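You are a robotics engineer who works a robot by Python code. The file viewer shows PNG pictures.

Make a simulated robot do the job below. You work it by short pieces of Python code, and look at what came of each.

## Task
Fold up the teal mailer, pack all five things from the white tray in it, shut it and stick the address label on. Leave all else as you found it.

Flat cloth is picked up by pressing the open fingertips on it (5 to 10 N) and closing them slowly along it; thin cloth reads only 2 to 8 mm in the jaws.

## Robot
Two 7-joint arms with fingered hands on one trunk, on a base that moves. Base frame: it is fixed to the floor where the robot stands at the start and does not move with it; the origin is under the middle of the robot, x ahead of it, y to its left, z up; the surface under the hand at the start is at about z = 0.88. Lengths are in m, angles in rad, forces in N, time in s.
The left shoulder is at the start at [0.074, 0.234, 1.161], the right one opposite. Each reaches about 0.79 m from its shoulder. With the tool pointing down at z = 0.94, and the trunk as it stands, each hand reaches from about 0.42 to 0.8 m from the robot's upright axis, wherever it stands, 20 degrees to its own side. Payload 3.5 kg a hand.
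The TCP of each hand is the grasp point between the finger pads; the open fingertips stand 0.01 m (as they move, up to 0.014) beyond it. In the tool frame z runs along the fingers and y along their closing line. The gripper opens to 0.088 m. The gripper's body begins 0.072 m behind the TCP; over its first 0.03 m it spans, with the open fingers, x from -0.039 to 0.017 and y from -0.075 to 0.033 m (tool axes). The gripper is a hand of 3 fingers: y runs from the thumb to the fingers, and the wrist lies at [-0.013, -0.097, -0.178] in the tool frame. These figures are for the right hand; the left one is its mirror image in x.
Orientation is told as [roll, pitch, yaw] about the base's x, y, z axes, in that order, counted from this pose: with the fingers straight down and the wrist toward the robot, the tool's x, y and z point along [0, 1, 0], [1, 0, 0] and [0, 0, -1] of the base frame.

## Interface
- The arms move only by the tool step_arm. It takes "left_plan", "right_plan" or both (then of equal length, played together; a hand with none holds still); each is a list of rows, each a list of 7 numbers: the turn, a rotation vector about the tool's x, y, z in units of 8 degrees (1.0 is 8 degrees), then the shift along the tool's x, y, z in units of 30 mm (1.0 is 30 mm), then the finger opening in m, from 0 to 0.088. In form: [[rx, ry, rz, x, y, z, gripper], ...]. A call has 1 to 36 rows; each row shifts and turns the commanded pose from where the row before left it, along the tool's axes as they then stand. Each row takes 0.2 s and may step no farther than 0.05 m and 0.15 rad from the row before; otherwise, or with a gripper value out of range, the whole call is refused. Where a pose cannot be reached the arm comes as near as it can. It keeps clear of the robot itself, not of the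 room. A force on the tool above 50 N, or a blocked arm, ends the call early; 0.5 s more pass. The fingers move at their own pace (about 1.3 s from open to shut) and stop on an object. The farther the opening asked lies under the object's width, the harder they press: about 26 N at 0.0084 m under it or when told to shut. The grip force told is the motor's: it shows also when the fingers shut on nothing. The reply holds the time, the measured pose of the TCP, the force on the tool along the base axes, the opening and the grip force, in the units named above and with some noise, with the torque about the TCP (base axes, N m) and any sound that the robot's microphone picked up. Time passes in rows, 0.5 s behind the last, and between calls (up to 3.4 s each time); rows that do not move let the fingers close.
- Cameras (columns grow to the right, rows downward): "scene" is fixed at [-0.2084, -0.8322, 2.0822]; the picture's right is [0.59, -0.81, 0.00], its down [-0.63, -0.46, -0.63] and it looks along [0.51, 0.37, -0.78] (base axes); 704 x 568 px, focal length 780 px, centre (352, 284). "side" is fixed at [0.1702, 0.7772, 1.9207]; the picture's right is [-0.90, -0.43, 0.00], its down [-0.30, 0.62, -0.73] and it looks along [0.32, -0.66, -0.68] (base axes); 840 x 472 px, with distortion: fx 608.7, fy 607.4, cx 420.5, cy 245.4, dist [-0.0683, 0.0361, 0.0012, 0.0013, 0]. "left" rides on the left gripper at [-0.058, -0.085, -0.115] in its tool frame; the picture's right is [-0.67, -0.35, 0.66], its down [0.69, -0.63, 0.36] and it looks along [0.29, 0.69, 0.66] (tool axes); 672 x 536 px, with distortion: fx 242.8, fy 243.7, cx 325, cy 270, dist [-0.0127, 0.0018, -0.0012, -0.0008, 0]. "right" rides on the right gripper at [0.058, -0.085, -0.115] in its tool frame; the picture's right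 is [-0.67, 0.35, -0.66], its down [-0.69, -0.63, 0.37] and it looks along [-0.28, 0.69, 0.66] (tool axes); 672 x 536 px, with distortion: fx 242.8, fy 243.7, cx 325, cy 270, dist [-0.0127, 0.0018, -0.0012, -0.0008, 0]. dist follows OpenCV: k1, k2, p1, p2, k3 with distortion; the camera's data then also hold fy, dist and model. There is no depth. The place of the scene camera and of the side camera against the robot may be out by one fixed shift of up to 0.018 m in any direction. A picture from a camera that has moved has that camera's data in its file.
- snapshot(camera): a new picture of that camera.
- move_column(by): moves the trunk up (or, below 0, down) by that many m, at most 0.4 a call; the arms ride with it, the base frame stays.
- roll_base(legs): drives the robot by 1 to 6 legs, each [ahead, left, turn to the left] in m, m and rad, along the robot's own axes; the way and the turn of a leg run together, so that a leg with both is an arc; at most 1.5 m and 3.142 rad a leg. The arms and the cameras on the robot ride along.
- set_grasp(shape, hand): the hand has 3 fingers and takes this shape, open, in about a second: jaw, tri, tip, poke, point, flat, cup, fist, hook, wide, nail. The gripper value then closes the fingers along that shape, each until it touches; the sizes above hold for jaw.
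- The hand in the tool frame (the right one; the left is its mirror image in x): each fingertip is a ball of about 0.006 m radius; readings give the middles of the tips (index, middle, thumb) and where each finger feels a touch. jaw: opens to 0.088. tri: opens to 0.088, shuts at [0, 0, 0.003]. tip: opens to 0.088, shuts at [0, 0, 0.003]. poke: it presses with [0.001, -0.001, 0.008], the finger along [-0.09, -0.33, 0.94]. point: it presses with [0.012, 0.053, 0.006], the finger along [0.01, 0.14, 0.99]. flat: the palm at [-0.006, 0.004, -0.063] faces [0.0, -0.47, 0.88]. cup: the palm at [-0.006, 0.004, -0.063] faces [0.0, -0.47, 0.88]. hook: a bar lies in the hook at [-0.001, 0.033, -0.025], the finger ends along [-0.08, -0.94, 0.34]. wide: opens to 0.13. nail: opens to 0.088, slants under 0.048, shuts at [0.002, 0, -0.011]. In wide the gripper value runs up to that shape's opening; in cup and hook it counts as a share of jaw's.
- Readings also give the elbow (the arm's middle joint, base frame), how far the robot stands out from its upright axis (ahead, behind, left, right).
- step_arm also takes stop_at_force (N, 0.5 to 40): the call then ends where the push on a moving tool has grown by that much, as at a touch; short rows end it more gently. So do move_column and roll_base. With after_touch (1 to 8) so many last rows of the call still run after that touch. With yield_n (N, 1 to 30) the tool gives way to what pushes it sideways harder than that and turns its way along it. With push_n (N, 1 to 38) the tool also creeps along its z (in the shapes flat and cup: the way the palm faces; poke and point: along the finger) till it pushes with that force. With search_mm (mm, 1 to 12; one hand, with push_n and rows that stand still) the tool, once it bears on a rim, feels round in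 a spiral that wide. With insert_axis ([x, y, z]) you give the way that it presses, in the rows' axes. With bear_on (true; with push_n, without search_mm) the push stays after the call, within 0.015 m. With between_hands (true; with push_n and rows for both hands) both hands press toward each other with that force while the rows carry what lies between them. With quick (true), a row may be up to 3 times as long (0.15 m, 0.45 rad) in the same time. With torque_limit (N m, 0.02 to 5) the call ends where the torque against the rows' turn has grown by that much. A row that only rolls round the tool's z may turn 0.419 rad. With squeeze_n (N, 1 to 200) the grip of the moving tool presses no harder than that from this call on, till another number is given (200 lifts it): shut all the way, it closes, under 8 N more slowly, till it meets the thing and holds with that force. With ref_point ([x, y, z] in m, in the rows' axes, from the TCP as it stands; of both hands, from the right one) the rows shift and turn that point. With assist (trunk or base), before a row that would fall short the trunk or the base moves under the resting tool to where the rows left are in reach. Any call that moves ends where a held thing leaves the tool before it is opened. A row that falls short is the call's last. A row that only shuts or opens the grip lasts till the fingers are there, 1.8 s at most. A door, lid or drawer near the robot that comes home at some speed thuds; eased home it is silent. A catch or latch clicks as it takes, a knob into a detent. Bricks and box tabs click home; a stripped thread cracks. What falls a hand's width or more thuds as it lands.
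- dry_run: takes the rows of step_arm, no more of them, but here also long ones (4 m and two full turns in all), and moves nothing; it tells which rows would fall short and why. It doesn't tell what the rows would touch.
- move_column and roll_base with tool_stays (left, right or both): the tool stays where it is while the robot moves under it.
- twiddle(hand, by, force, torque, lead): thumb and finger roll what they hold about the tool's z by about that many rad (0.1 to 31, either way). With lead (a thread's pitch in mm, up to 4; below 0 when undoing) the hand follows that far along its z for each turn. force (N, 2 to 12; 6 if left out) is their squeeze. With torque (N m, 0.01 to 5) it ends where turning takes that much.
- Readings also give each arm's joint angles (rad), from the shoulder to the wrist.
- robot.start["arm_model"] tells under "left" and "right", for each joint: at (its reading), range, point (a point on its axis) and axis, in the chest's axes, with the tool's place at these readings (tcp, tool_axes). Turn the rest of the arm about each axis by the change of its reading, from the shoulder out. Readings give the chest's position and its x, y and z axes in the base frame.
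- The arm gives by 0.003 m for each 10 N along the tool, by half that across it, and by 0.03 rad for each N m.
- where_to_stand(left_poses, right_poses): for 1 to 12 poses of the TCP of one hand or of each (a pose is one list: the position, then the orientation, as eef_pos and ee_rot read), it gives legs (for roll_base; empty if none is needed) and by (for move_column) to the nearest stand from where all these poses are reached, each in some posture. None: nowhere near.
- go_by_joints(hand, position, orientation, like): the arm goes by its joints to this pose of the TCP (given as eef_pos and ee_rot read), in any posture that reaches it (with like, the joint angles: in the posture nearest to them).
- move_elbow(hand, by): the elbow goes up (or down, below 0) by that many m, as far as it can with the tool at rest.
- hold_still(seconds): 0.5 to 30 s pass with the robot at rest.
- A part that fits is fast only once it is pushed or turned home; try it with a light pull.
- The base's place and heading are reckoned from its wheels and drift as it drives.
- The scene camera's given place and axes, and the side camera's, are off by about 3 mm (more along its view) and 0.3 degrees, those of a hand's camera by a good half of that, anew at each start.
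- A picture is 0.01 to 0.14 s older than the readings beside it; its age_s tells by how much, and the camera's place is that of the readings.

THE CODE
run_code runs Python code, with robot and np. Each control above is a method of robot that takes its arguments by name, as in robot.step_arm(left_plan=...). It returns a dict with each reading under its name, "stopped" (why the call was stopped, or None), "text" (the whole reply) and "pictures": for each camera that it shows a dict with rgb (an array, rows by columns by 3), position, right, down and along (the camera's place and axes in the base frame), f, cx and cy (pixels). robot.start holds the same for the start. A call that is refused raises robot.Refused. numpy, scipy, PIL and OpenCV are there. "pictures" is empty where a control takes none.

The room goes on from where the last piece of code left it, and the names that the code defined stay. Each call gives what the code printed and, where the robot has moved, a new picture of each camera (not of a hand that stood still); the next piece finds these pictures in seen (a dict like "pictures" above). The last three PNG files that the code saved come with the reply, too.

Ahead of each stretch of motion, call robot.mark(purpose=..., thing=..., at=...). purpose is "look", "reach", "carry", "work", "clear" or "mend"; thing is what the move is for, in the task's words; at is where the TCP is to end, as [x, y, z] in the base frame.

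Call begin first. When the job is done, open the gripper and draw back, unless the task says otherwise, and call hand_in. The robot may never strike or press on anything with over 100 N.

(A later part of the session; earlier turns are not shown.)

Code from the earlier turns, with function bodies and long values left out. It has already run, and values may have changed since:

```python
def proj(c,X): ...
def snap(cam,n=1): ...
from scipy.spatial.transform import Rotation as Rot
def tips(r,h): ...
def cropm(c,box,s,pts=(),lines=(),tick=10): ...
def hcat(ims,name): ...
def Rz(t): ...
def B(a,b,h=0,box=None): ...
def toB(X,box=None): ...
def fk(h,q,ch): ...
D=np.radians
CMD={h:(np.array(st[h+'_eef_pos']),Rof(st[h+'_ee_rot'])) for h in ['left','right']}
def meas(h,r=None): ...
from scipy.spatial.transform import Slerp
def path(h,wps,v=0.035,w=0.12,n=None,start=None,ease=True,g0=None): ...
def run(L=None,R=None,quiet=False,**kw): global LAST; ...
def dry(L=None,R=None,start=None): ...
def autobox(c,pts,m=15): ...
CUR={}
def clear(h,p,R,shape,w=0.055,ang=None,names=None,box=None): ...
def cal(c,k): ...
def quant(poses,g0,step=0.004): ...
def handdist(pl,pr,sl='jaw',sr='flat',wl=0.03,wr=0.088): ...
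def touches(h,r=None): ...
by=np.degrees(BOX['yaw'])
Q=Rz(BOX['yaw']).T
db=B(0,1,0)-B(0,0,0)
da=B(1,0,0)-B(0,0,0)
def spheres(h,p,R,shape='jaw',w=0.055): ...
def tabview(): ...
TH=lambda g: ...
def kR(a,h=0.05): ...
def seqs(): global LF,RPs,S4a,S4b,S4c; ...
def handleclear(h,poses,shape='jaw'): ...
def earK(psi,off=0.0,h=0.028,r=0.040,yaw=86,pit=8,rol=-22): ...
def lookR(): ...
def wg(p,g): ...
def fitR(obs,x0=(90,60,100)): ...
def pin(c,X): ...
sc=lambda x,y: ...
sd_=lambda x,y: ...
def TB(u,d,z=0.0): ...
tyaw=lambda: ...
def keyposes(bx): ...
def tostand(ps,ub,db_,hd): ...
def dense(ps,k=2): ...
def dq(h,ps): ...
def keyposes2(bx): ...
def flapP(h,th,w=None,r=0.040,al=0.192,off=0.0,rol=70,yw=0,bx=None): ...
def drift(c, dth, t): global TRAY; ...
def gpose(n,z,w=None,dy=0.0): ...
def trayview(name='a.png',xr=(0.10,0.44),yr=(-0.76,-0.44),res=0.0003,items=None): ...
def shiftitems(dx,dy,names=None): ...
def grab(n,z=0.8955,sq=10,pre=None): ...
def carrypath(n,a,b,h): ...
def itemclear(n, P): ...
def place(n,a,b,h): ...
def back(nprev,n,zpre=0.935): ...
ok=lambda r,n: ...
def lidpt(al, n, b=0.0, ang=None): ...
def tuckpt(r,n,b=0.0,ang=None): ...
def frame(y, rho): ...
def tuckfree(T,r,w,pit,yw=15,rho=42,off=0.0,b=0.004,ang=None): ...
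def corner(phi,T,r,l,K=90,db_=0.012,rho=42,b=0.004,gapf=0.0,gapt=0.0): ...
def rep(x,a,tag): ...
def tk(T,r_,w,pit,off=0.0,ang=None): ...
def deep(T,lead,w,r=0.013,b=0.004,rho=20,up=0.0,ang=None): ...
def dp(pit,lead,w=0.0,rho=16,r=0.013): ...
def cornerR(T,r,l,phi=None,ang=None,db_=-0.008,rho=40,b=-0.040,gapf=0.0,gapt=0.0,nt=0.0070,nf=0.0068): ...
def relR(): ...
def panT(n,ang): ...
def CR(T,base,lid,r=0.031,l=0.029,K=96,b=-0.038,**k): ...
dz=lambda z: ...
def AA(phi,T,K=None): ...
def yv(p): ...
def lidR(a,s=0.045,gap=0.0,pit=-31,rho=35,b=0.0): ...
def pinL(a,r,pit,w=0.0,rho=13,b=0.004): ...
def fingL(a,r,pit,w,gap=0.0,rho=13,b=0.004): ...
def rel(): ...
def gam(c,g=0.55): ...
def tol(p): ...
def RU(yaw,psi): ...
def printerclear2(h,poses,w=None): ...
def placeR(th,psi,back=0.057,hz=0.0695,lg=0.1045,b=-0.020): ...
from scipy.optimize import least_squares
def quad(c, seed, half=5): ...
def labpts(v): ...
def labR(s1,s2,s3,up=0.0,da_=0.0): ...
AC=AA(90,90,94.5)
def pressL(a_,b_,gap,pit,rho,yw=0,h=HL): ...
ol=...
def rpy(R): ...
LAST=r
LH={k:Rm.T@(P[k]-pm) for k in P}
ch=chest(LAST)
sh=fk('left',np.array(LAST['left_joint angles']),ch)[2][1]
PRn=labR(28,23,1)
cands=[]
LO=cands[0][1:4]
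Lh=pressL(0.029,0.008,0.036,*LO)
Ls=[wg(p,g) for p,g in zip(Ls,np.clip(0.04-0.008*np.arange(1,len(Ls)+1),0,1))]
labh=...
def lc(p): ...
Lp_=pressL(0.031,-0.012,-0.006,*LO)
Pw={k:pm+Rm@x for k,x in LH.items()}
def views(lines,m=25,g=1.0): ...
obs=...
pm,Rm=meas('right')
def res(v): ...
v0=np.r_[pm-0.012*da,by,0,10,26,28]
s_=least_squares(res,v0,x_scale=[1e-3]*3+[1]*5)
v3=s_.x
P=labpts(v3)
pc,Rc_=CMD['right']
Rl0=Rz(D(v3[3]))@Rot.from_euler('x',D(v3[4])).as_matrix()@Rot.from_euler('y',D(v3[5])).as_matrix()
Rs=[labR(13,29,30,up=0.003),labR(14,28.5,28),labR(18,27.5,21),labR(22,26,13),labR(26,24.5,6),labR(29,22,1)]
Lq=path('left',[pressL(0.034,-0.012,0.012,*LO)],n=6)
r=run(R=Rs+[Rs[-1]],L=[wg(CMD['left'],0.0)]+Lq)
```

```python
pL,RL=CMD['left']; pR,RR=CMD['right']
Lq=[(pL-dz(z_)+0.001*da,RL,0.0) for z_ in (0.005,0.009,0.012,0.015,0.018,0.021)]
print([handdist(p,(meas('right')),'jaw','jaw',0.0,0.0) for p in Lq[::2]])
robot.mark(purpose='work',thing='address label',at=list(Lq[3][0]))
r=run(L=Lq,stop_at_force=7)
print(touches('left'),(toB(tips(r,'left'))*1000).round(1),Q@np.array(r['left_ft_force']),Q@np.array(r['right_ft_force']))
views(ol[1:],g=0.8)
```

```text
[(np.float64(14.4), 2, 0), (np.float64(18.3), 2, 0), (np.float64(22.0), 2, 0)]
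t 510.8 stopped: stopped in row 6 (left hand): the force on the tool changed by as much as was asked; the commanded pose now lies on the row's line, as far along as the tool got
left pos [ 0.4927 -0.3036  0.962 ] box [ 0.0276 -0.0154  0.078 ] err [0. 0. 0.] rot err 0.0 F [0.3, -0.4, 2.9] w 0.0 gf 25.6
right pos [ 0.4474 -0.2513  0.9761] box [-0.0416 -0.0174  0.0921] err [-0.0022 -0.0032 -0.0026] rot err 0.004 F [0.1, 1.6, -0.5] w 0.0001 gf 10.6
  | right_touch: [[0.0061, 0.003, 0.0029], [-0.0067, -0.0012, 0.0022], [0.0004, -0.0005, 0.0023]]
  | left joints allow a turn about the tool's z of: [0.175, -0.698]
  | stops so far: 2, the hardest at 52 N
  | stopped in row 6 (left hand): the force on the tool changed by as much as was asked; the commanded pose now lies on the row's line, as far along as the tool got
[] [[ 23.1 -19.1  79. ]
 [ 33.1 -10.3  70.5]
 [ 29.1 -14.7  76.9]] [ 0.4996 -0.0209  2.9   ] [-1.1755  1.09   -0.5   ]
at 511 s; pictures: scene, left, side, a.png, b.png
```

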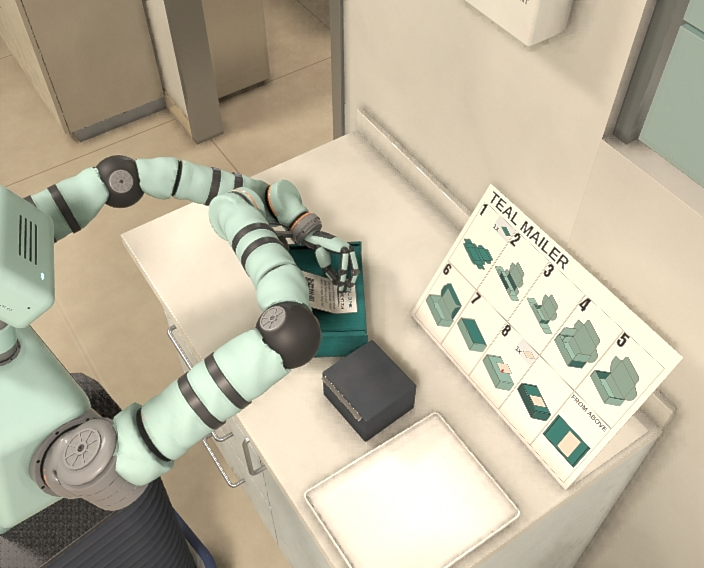

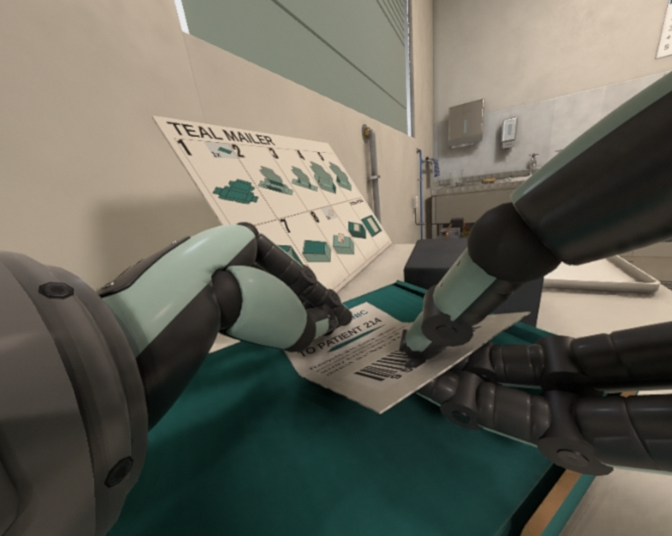

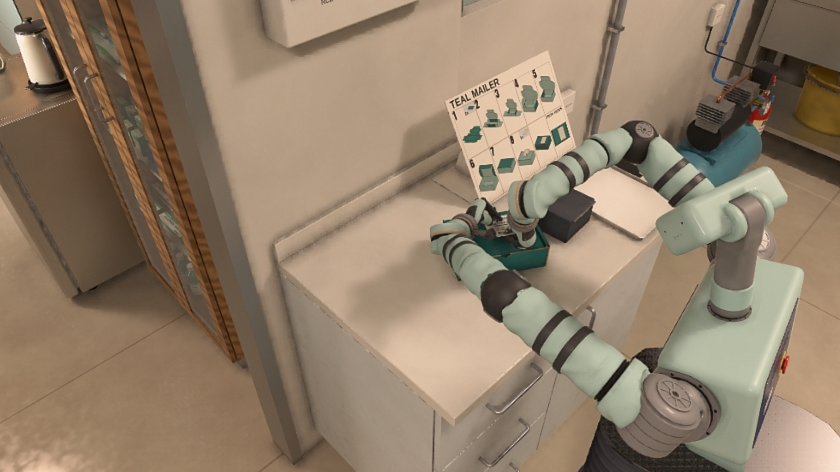

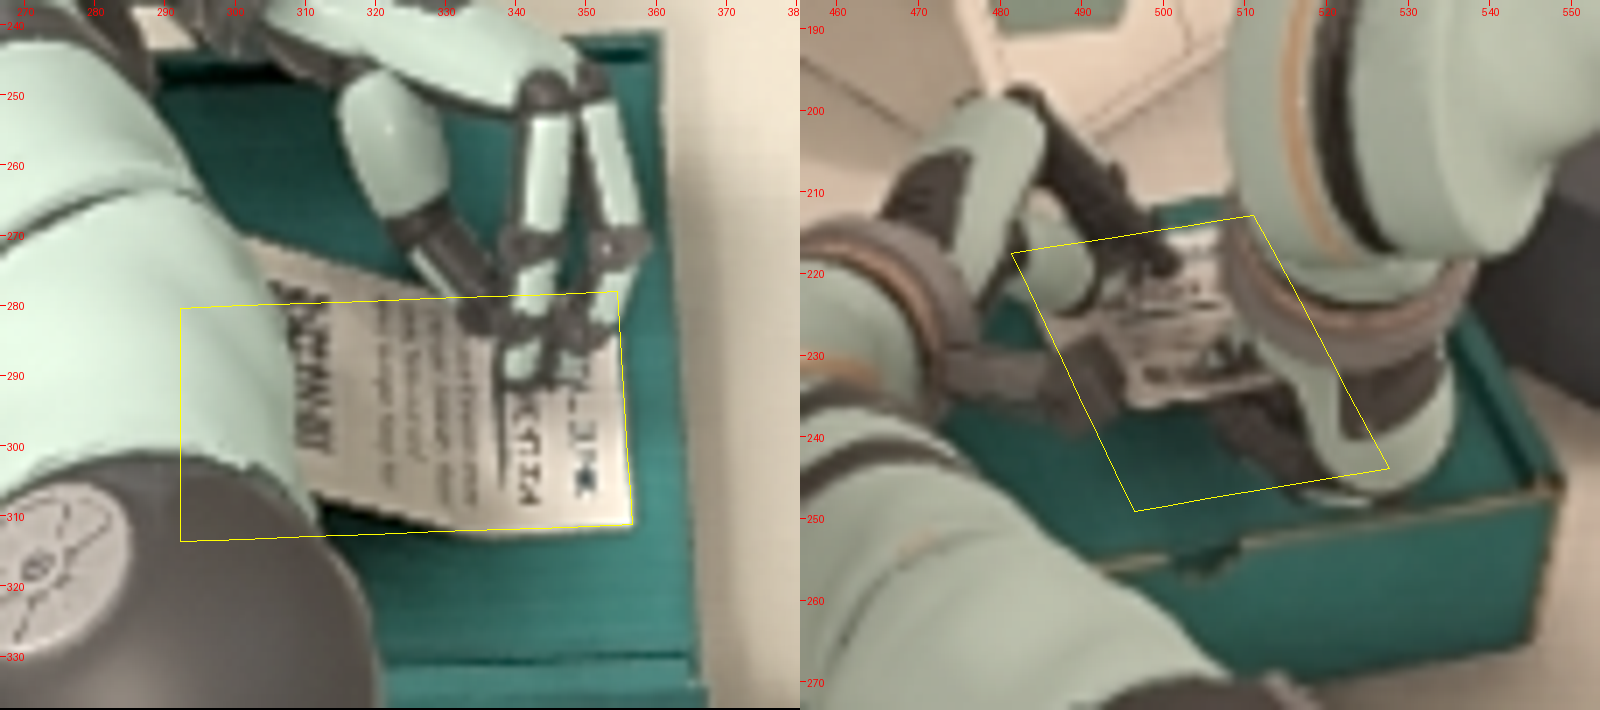

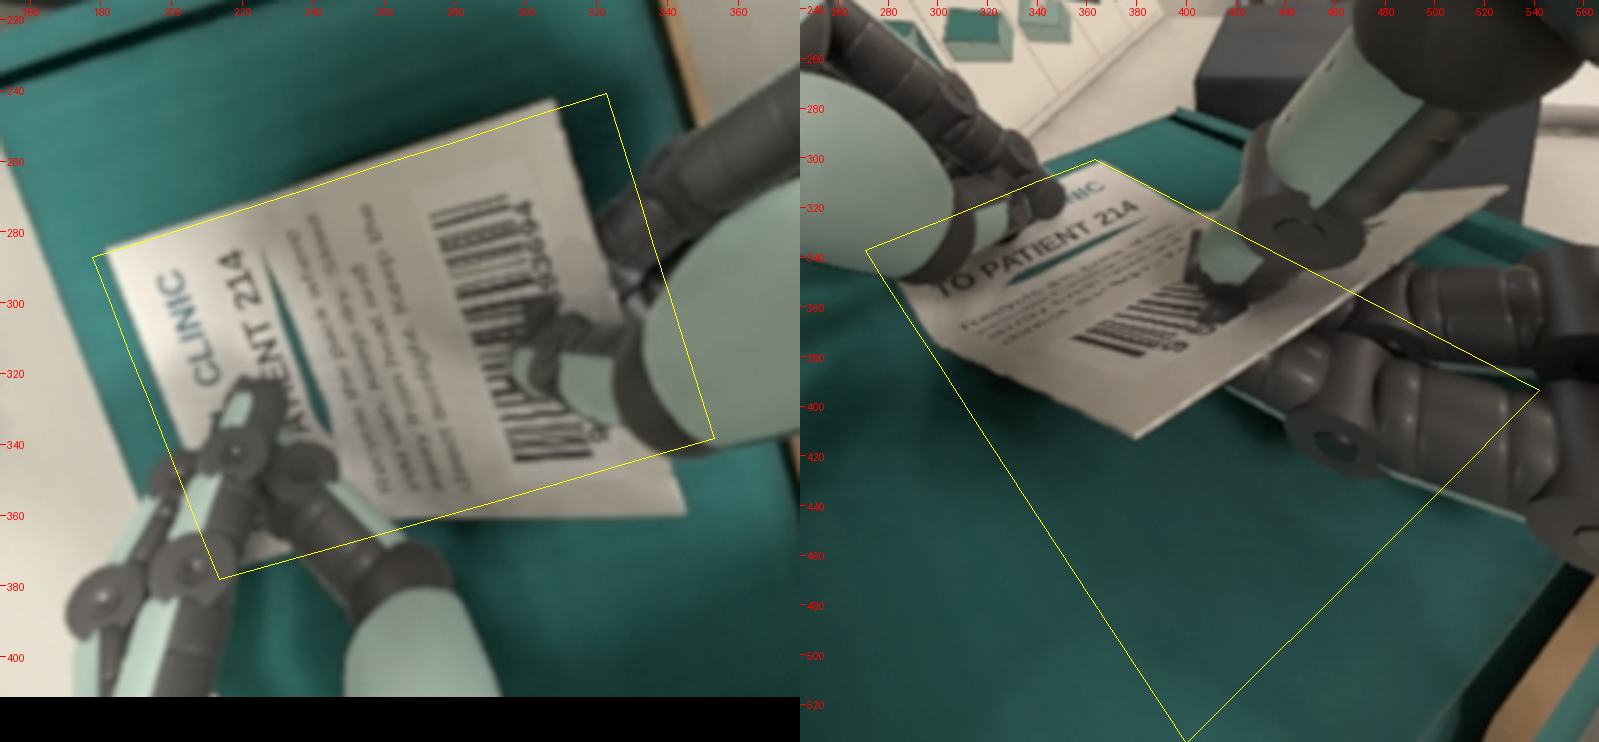

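```python
pL,RL=CMD['left']; pR,RR=CMD['right']
Rs=[(pR+dz(0.001),RR,0.008),(pR+dz(0.002),RR,0.016)]+[(pR+dz(z_)-x_*da-0.25*x_*db,RR,0.016) for x_,z_ in [(0.003,0.002),(0.008,0.002),(0.014,0.002),(0.020,0.002),(0.026,0.003),(0.032,0.004),(0.038,0.006)]]
print([handdist((pL,RL),p,'jaw','jaw',0.0,p[2])[0] for p in Rs],[min(x[0] for x in clear('right',p[0]+np.array([-0.002,-0.003,-0.002]),p[1],'jaw',w=p[2],ang=AC,names=['lid','F']).values()) for p in Rs])
robot.mark(purpose='clear',thing='address label',at=list(Rs[-1][0]))
r=run(L=[(pL-dz(0.003),RL,0.0)]*2,R=Rs[:2],quiet=True); print(r['left_ft_force'],r['right_ft_force'])
r=run(R=Rs[2:],stop_at_force=8)
print(touches('right'),(toB(tips(r,'right'))*1000).round(1),Q@np.array(r['left_ft_force']),Q@np.array(r['right_ft_force']))
views(ol[1:],g=0.8)
```

```text
[np.float64(18.2), np.float64(18.9), np.float64(19.9), np.float64(22.0), np.float64(24.8), np.float64(27.9), np.float64(31.9), np.float64(36.2), np.float64(41.2)] [9.4, 7.2, 7.2, 7.2, 7.2, 7.2, 8.3, 10.8, 15.5]
[-1.1, -0.6, 9.7] [2.1, 0.0, -0.1]
t 514.6 stopped: None
left pos [ 0.4915 -0.3043  0.9611] box [ 0.0273 -0.0168  0.0771] err [-0.0012 -0.0007  0.0021] rot err 0.004 F [-1.2, -0.3, 8.9] w 0.0 gf 25.3
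right pos [ 0.4172 -0.2294  0.9852] box [-0.0777 -0.0269  0.1012] err [-0.001  -0.0047  0.0005] rot err 0.004 F [0.2, 0.8, 1.0] w 0.0174 gf 0.1
  | left_touch: [-, [0.0092, -0.0004, 0.0046], -]
  | right joints allow a turn about the tool's z of: [4.538, -3.142]
  | stops so far: 2, the hardest at 52 N
[] [[-80.2 -37.   89.6]
 [-86.1 -22.9  86.6]
 [-69.4 -20.  110.9]] [-0.5272 -1.119   8.9   ] [-0.4928  0.6611  1.    ]
at 515 s; pictures: scene, right, side, a.png, b.png
```

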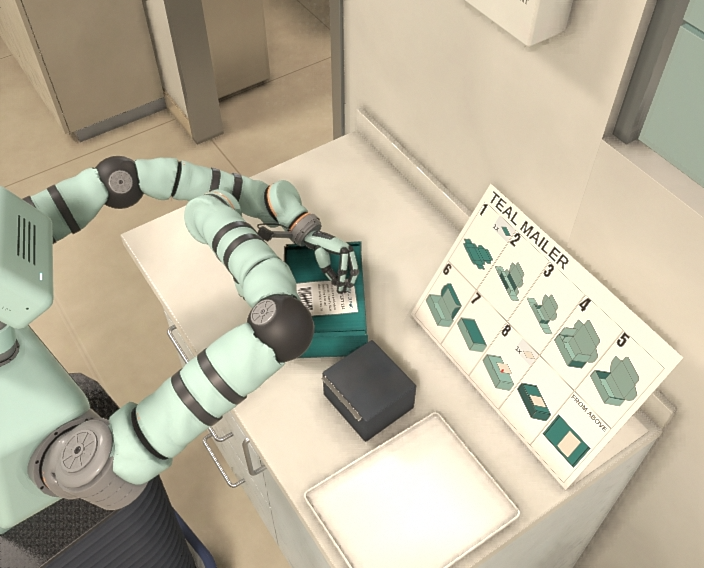

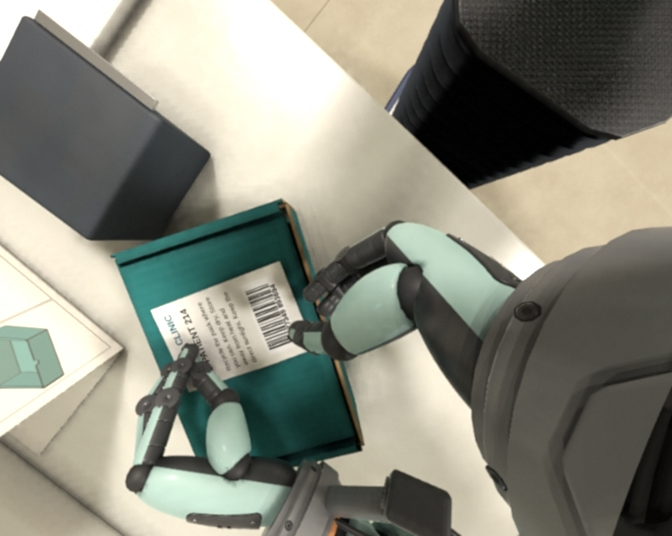

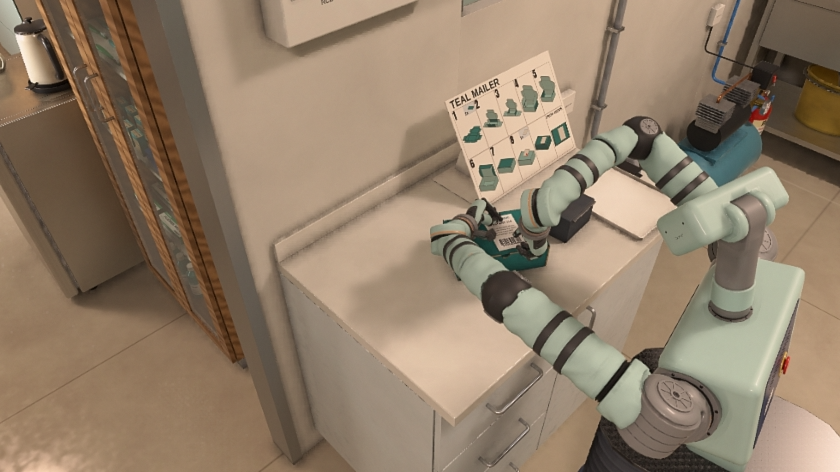

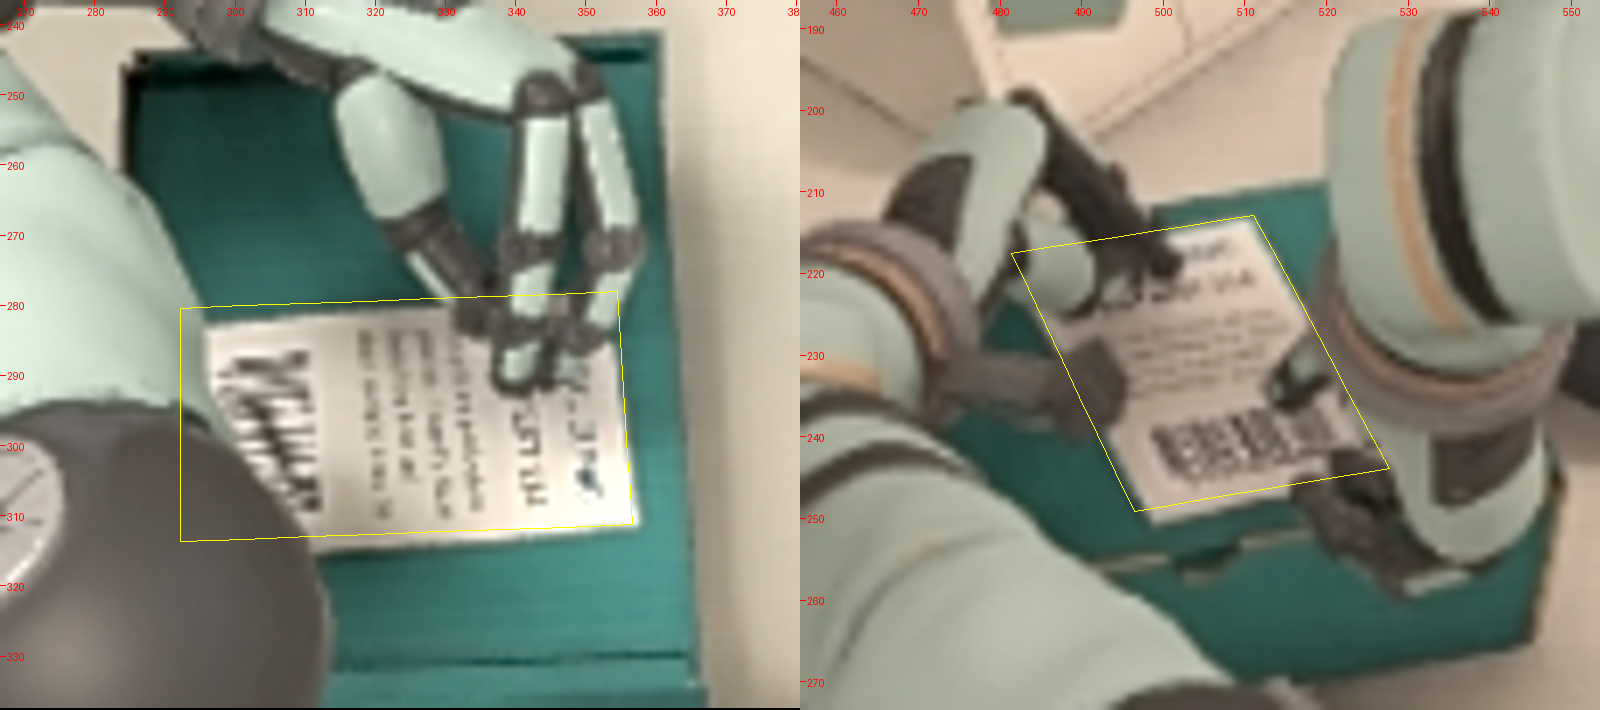

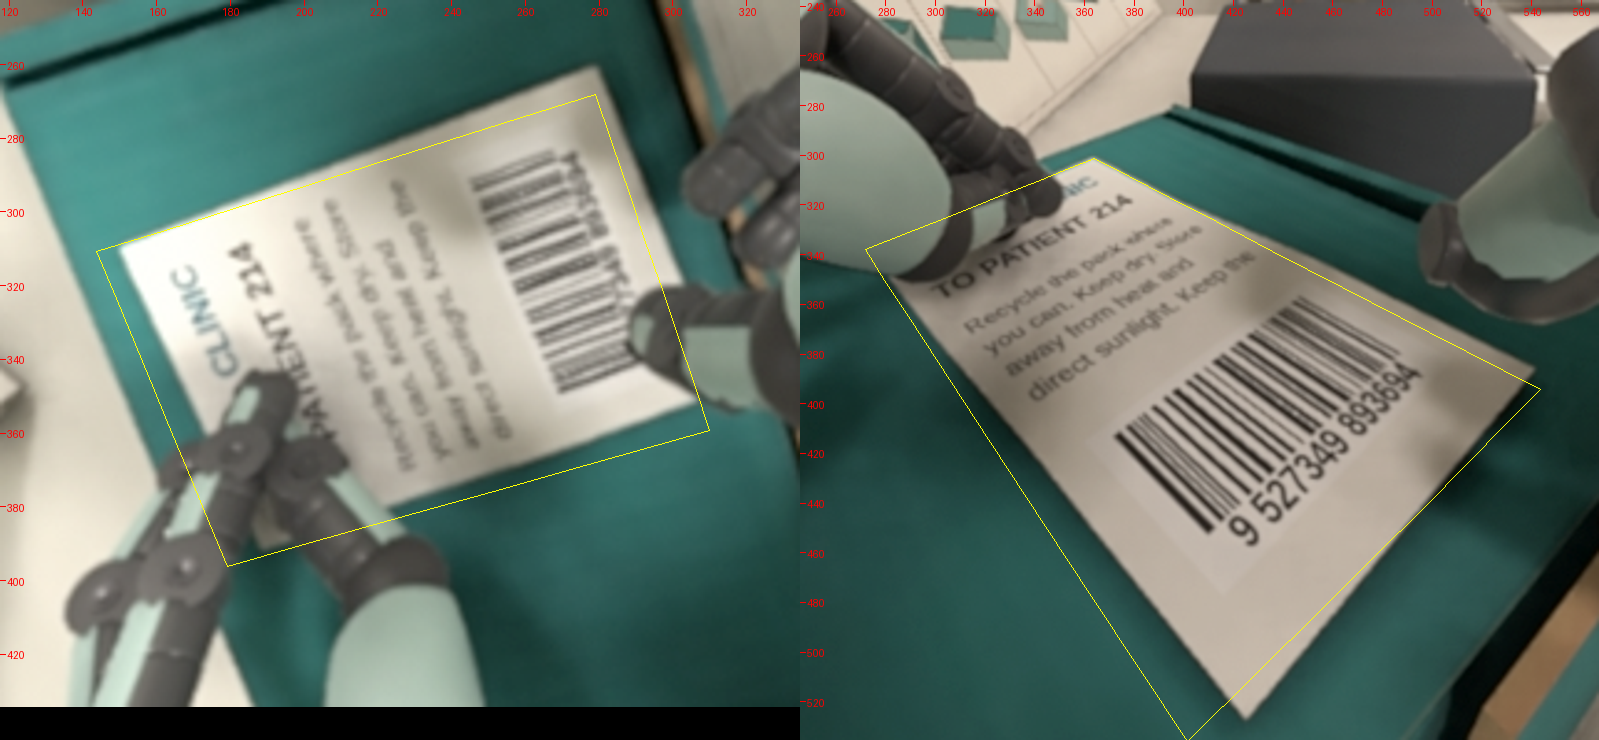

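```python
pL,RL=CMD['left']; pR,RR=CMD['right']
Rend=(B(-0.095,-0.175,0.165),Rz(D(15))@RR,0.060)
Rs=quant(path('right',[(pR-0.012*da-0.03*db+dz(0.02),Rz(D(3))@RR,0.03),Rend],n=9),0.016)
tipL=toB(tips(LAST,'left'))[1]
def atL(a_,b_,z_): return (pL+(a_-tipL[0])*da+(b_-tipL[1])*db+dz(z_),RL,0.0)
Ls=[(pL+dz(0.004),RL,0.0),(pL+dz(0.011),RL,0.0)]+path('left',[atL(-0.005,-0.022,0.010)],start=(pL+dz(0.011),RL),g0=0.0,n=5)+[atL(-0.005,-0.022,0.006),atL(-0.005,-0.022,0.003)]
print([float(handdist(a,b,'jaw','jaw',0.0,b[2])[0]) for a,b in zip(Ls,Rs)],handdist(atL(-0.043,-0.022,-0.005),Rend,'jaw','jaw',0.0,0.06),printerclear2('right',Rs),clear('left',*atL(-0.043,-0.022,-0.008)[:2],'jaw',w=0.0,ang=AC,names=['F','oL']))
d_=dry(L=Ls,R=Rs)
if 'every row' in d_['text']:
    robot.mark(purpose='work',thing='address label',at=list(atL(-0.005,-0.022,-0.003)[0]))
    r=run(L=Ls,R=Rs,quiet=True); print(r['stopped'],r['left_ft_force'])
    r=run(L=[atL(-0.005,-0.022,z_) for z_ in (0.0,-0.003,-0.006,-0.009,-0.012)],stop_at_force=9,quiet=True); print(r['stopped'],r['left_ft_force'],(toB(tips(r,'left'))*1000).round(1)[1])
    p_=CMD['left'][0]
    r=run(L=[(p_-dz(0.002),RL,0.0)]*3); print(r['left_mean force'],(toB(tips(r,'left'))*1000).round(1)[1])
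    views(ol[1:],g=0.8)
```

```text
[49.5, 63.9, 79.2, 94.6, 112.5, 129.1, 144.9, 160.1, 168.0] (np.float64(159.2), 10, 28) (0.093, 'label', 12, 'row', 8) {'F': (6.9, 26), 'oL': (30.2, 0)}
every row is in reach
left fingertips at the last pose, as now bent (base frame): [[0.455, -0.279, 0.962], [0.468, -0.282, 0.954], [0.462, -0.281, 0.96]]
right fingertips at the last pose, as now bent (base frame): [[0.283, -0.32, 1.037], [0.286, -0.305, 1.034], [0.3, -0.313, 1.058]]
None [-0.3, -0.1, -0.1]
stopped in row 3 (left hand): the force on the tool changed by as much as was asked; the commanded pose now lies on the row's line, as far along as the tool got [-0.1, 0.7, 2.9] [ -5.1 -21.4  69. ]
t 519.0 stopped: None
left pos [ 0.4599 -0.2812  0.9604] box [-0.0105 -0.0266  0.0764] err [ 0.     -0.0002  0.0019] rot err 0.009 F [-0.4, -0.1, 6.2] w 0.0 gf 25.8
right pos [ 0.2894 -0.3137  1.0486] box [-0.0933 -0.1792  0.1646] err [-0.0021 -0.004  -0.0004] rot err 0.006 F [0.1, 0.2, 0.2] w 0.0558 gf 0.1
  | left_mean force: [-0.41, 0.21, 5.33]
  | right_mean force: [-0.04, 0.13, -0.36]
  | left joints allow a turn about the tool's z of: [0.698, -1.047]
  | stops so far: 2, the hardest at 52 N
[-0.41, 0.21, 5.33] [ -5.  -21.5  69. ]
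at 519 s; pictures: scene, right, left, side, a.png, b.png
```

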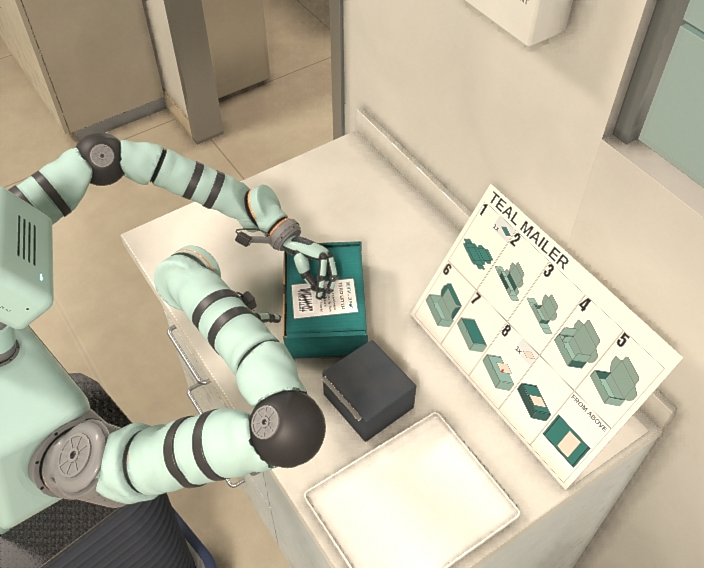

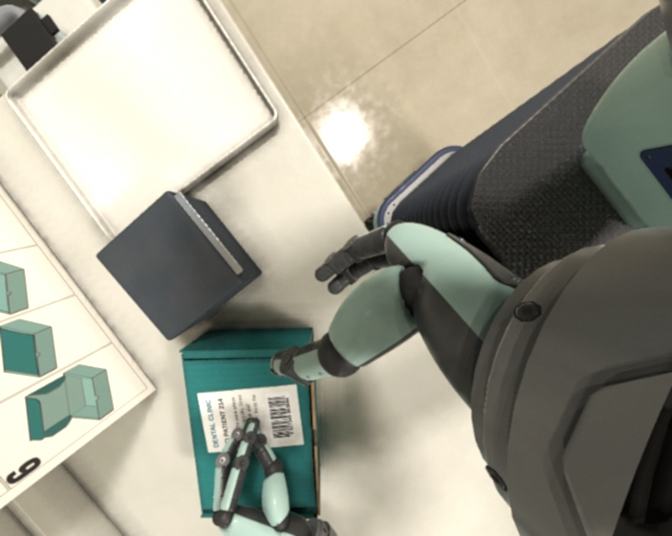

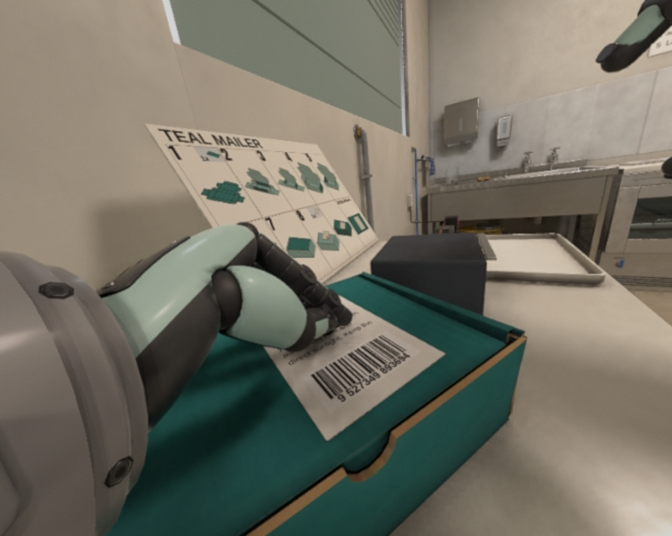

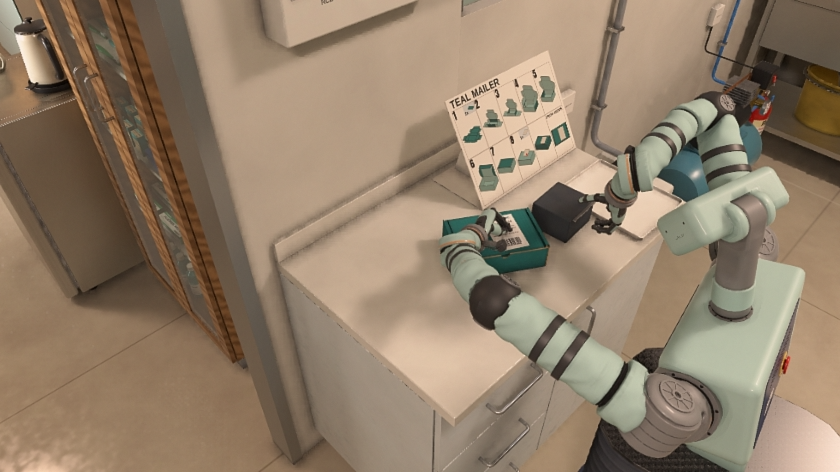

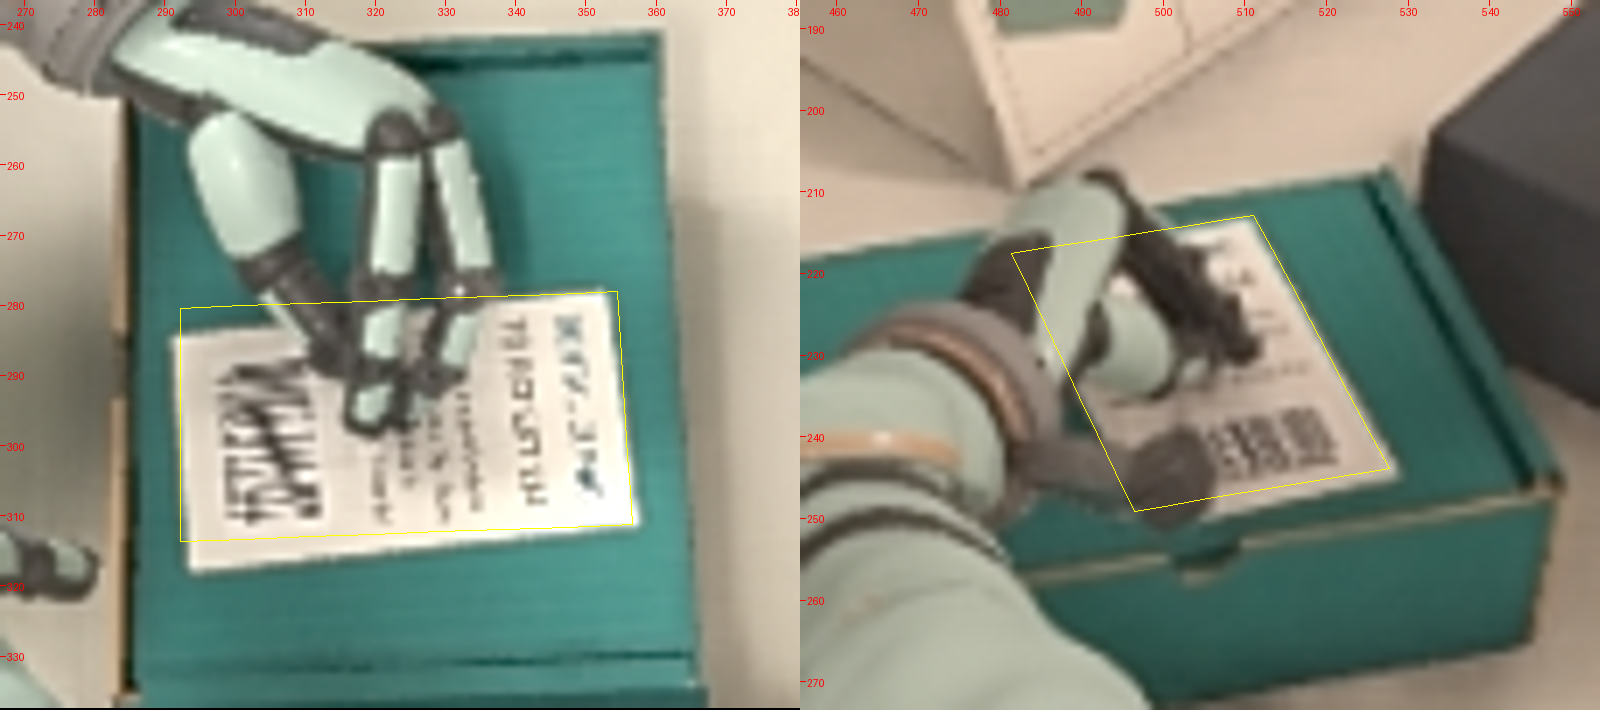

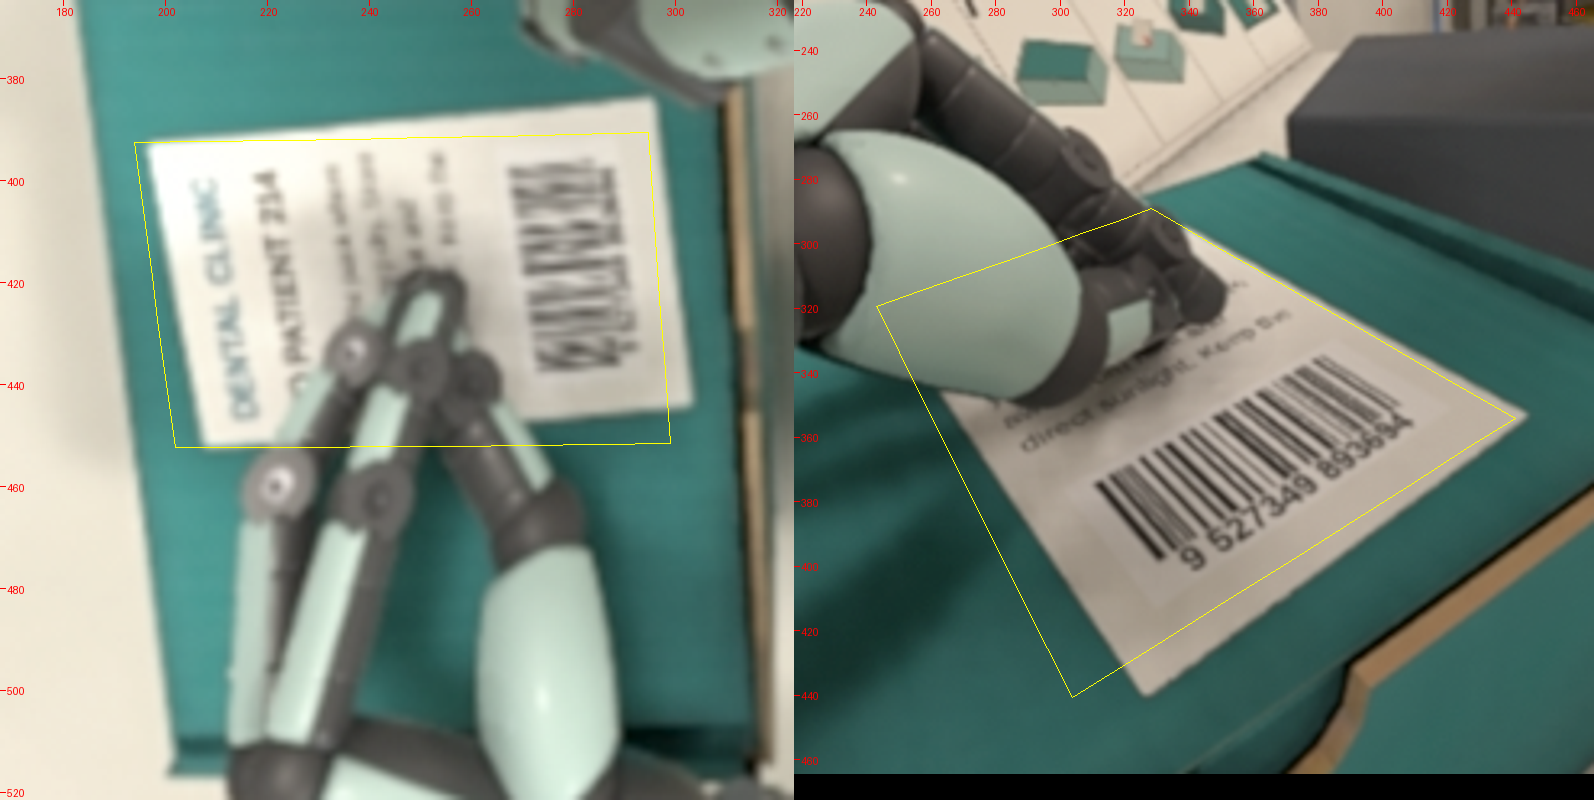

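```python
p_=CMD['left'][0]
Ls=[(p_+dz(0.005),RL,0.0),(p_+dz(0.011),RL,0.0)]+path('left',[atL(-0.041,-0.024,0.007)],start=(p_+dz(0.011),RL),g0=0.0,n=4)+[atL(-0.041,-0.024,0.002)]
robot.mark(purpose='work',thing='address label',at=list(atL(-0.041,-0.024,-0.006)[0]))
r=run(L=Ls,quiet=True); print(r['stopped'],r['left_ft_force'])
r=run(L=[atL(-0.041,-0.024,z_) for z_ in (-0.002,-0.005,-0.008,-0.011,-0.014)],stop_at_force=9,quiet=True); print(r['stopped'],r['left_ft_force'],(toB(tips(r,'left'))*1000).round(1)[1])
p_=CMD['left'][0]
r=run(L=[(p_-dz(0.003),RL,0.0)]*3); print(r['left_mean force'],(toB(tips(r,'left'))*1000).round(1)[1],touches('left'))
views(ol[1:],g=0.8,m=35)
```

```text
None [1.0, -1.0, 0.6]
stopped in row 3 (left hand): the force on the tool changed by as much as was asked; the commanded pose now lies on the row's line, as far along as the tool got [0.1, -1.0, 3.1] [-42.1 -21.6  67.2]
t 522.6 stopped: None
left pos [ 0.4363 -0.2522  0.9585] box [-0.0479 -0.0265  0.0745] err [0.     0.0004 0.0028] rot err 0.003 F [-0.3, -1.4, 8.0] w 0.0 gf 25.9
right pos [ 0.2895 -0.3132  1.0494] box [-0.0936 -0.1788  0.1654] err [-0.002  -0.0035  0.0004] rot err 0.007 F [-0.1, 0.6, 0.7] w 0.0558 gf 0.1
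  | left_mean force: [-0.06, -1.07, 8.59]
  | left_touch: [-, [0.0091, 0.0, 0.0042], -]
  | right_mean force: [0.24, 0.3, -0.31]
  | left joints allow a turn about the tool's z of: [1.047, -1.047]
  | stops so far: 2, the hardest at 52 N
[-0.06, -1.07, 8.59] [-42.4 -21.4  67. ] [None, array([-43.4, -23.8,  66. ]), None]
at 523 s; pictures: scene, left, side, a.png, b.png
```

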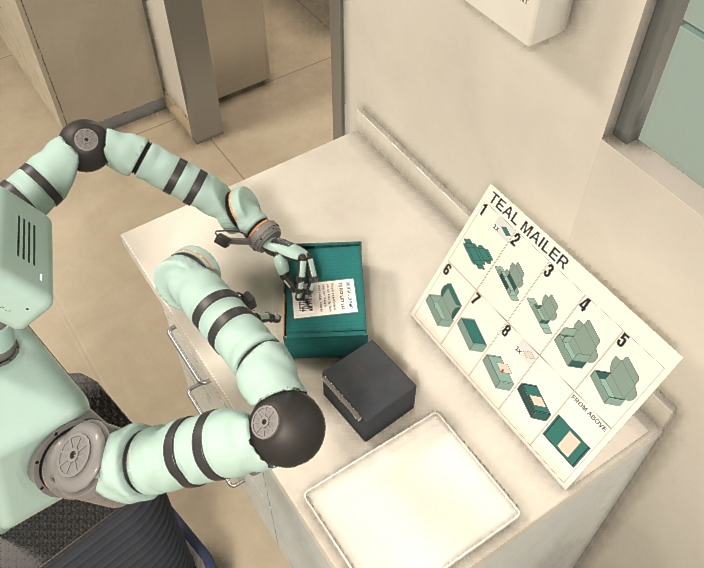

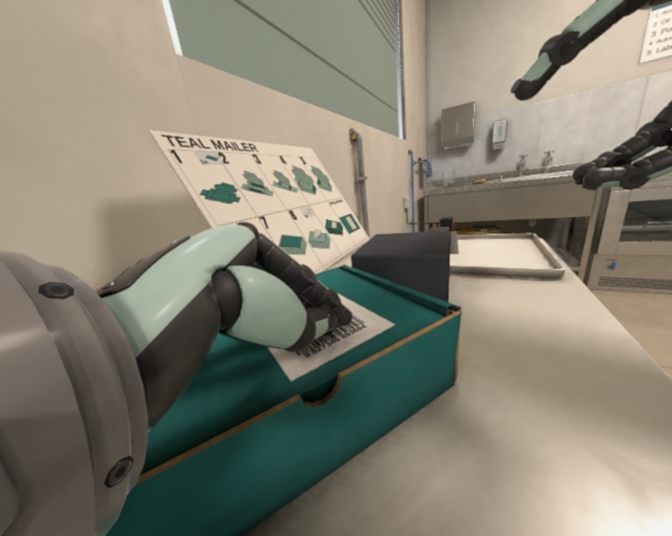

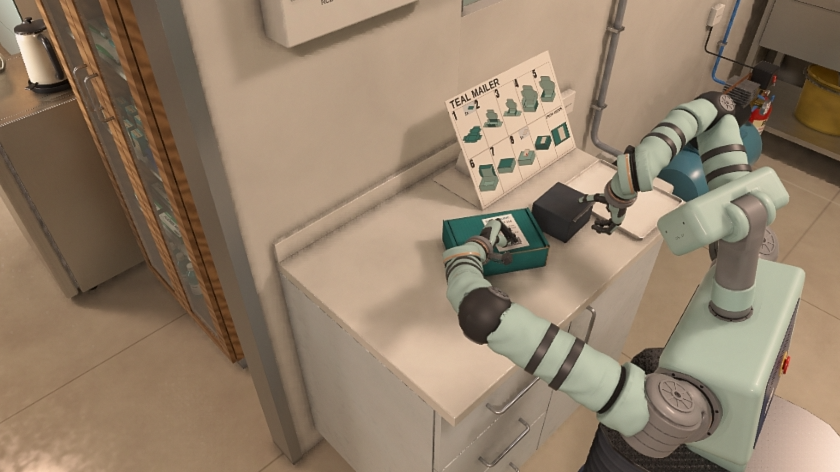

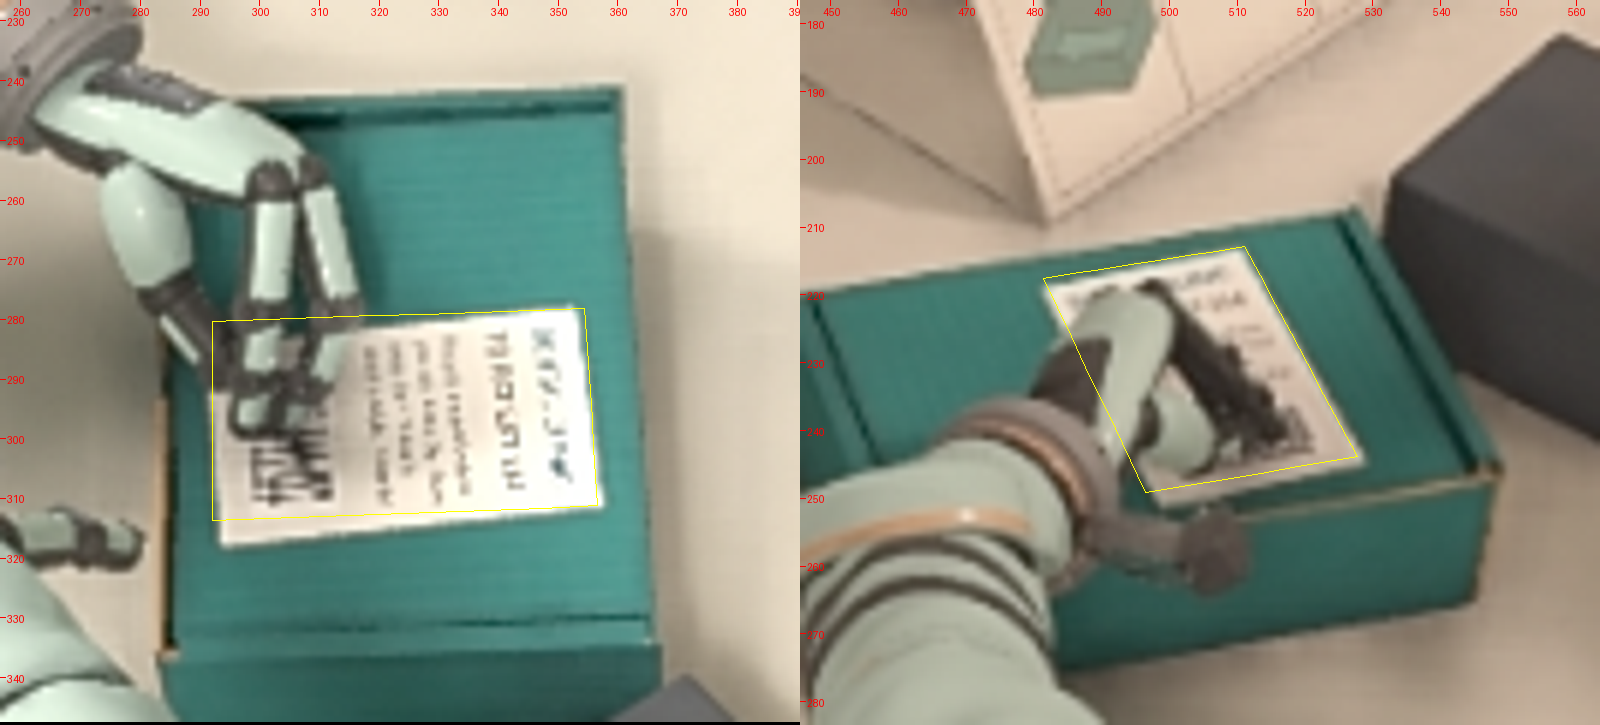

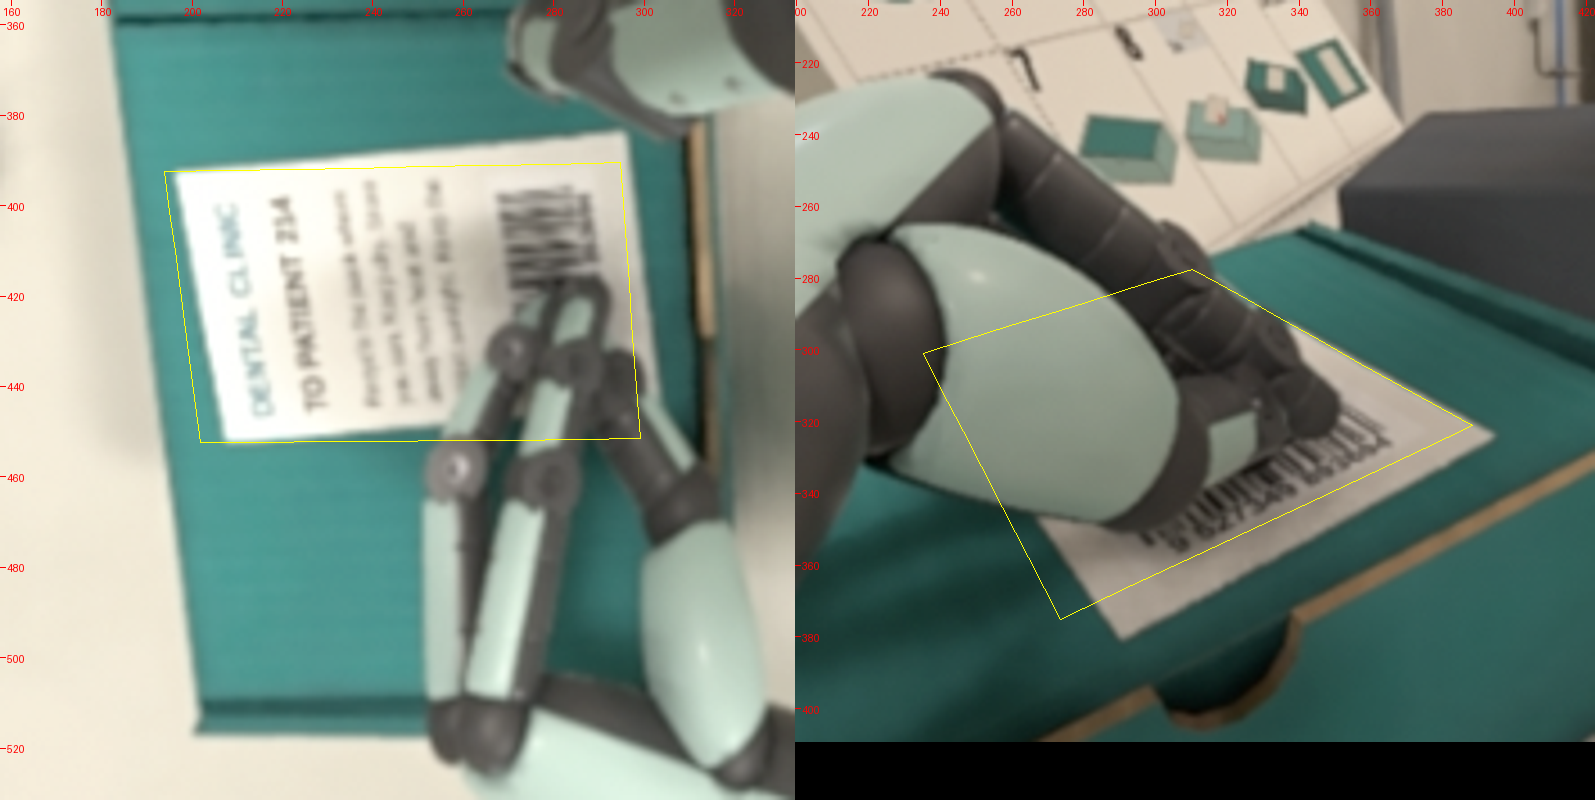

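```python
pc=CMD['left'][0].copy(); t0=toB(tips(LAST,'left'))[1]
def wp(a_,b_): return (pc+(a_-t0[0])*da+(b_-t0[1])*db+dz(0.001+(a_-t0[0])*0.040),RL,0.0)
leg1=path('left',[wp(-0.044,-0.008),wp(-0.034,0.000),wp(-0.015,0.001)],v=0.010)
leg2=path('left',[wp(0.025,0.003),wp(0.038,-0.008),wp(0.039,-0.032),wp(0.028,-0.043),wp(-0.044,-0.047)],v=0.012,start=leg1[-1][:2],g0=0.0)
print(len(leg1),len(leg2)); d_=dry(L=leg1+leg2)
if 'every row' in d_['text']:
    robot.mark(purpose='work',thing='address label',at=list(leg2[-1][0]))
    r=run(L=leg1); print(Q@np.array(r['left_ft_force']),(toB(tips(r,'left'))*1000).round(1)[1])
    views(ol[1:],g=0.8,m=35)
```

```text
7 17
every row is in reach
left fingertips at the last pose, as now bent (base frame): [[0.41, -0.267, 0.958], [0.423, -0.269, 0.949], [0.418, -0.269, 0.956]]
t 524.5 stopped: None
left pos [ 0.4702 -0.2588  0.9589] box [-0.0214 -0.0044  0.0749] err [-0.0008  0.0008  0.0011] rot err 0.004 F [-0.5, 1.5, 5.0] w 0.0 gf 26.0
right pos [ 0.29   -0.3127  1.0494] box [-0.0937 -0.1781  0.1654] err [-0.0015 -0.003   0.0004] rot err 0.007 F [-0.3, 1.0, -0.9] w 0.0558 gf 0.1
  | left joints allow a turn about the tool's z of: [0.698, -1.047]
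  | stops so far: 2, the hardest at 52 N
[-1.4778  0.5622  5.    ] [-17.2  -0.6  67.5]
at 525 s; pictures: scene, left, side, a.png, b.png
```

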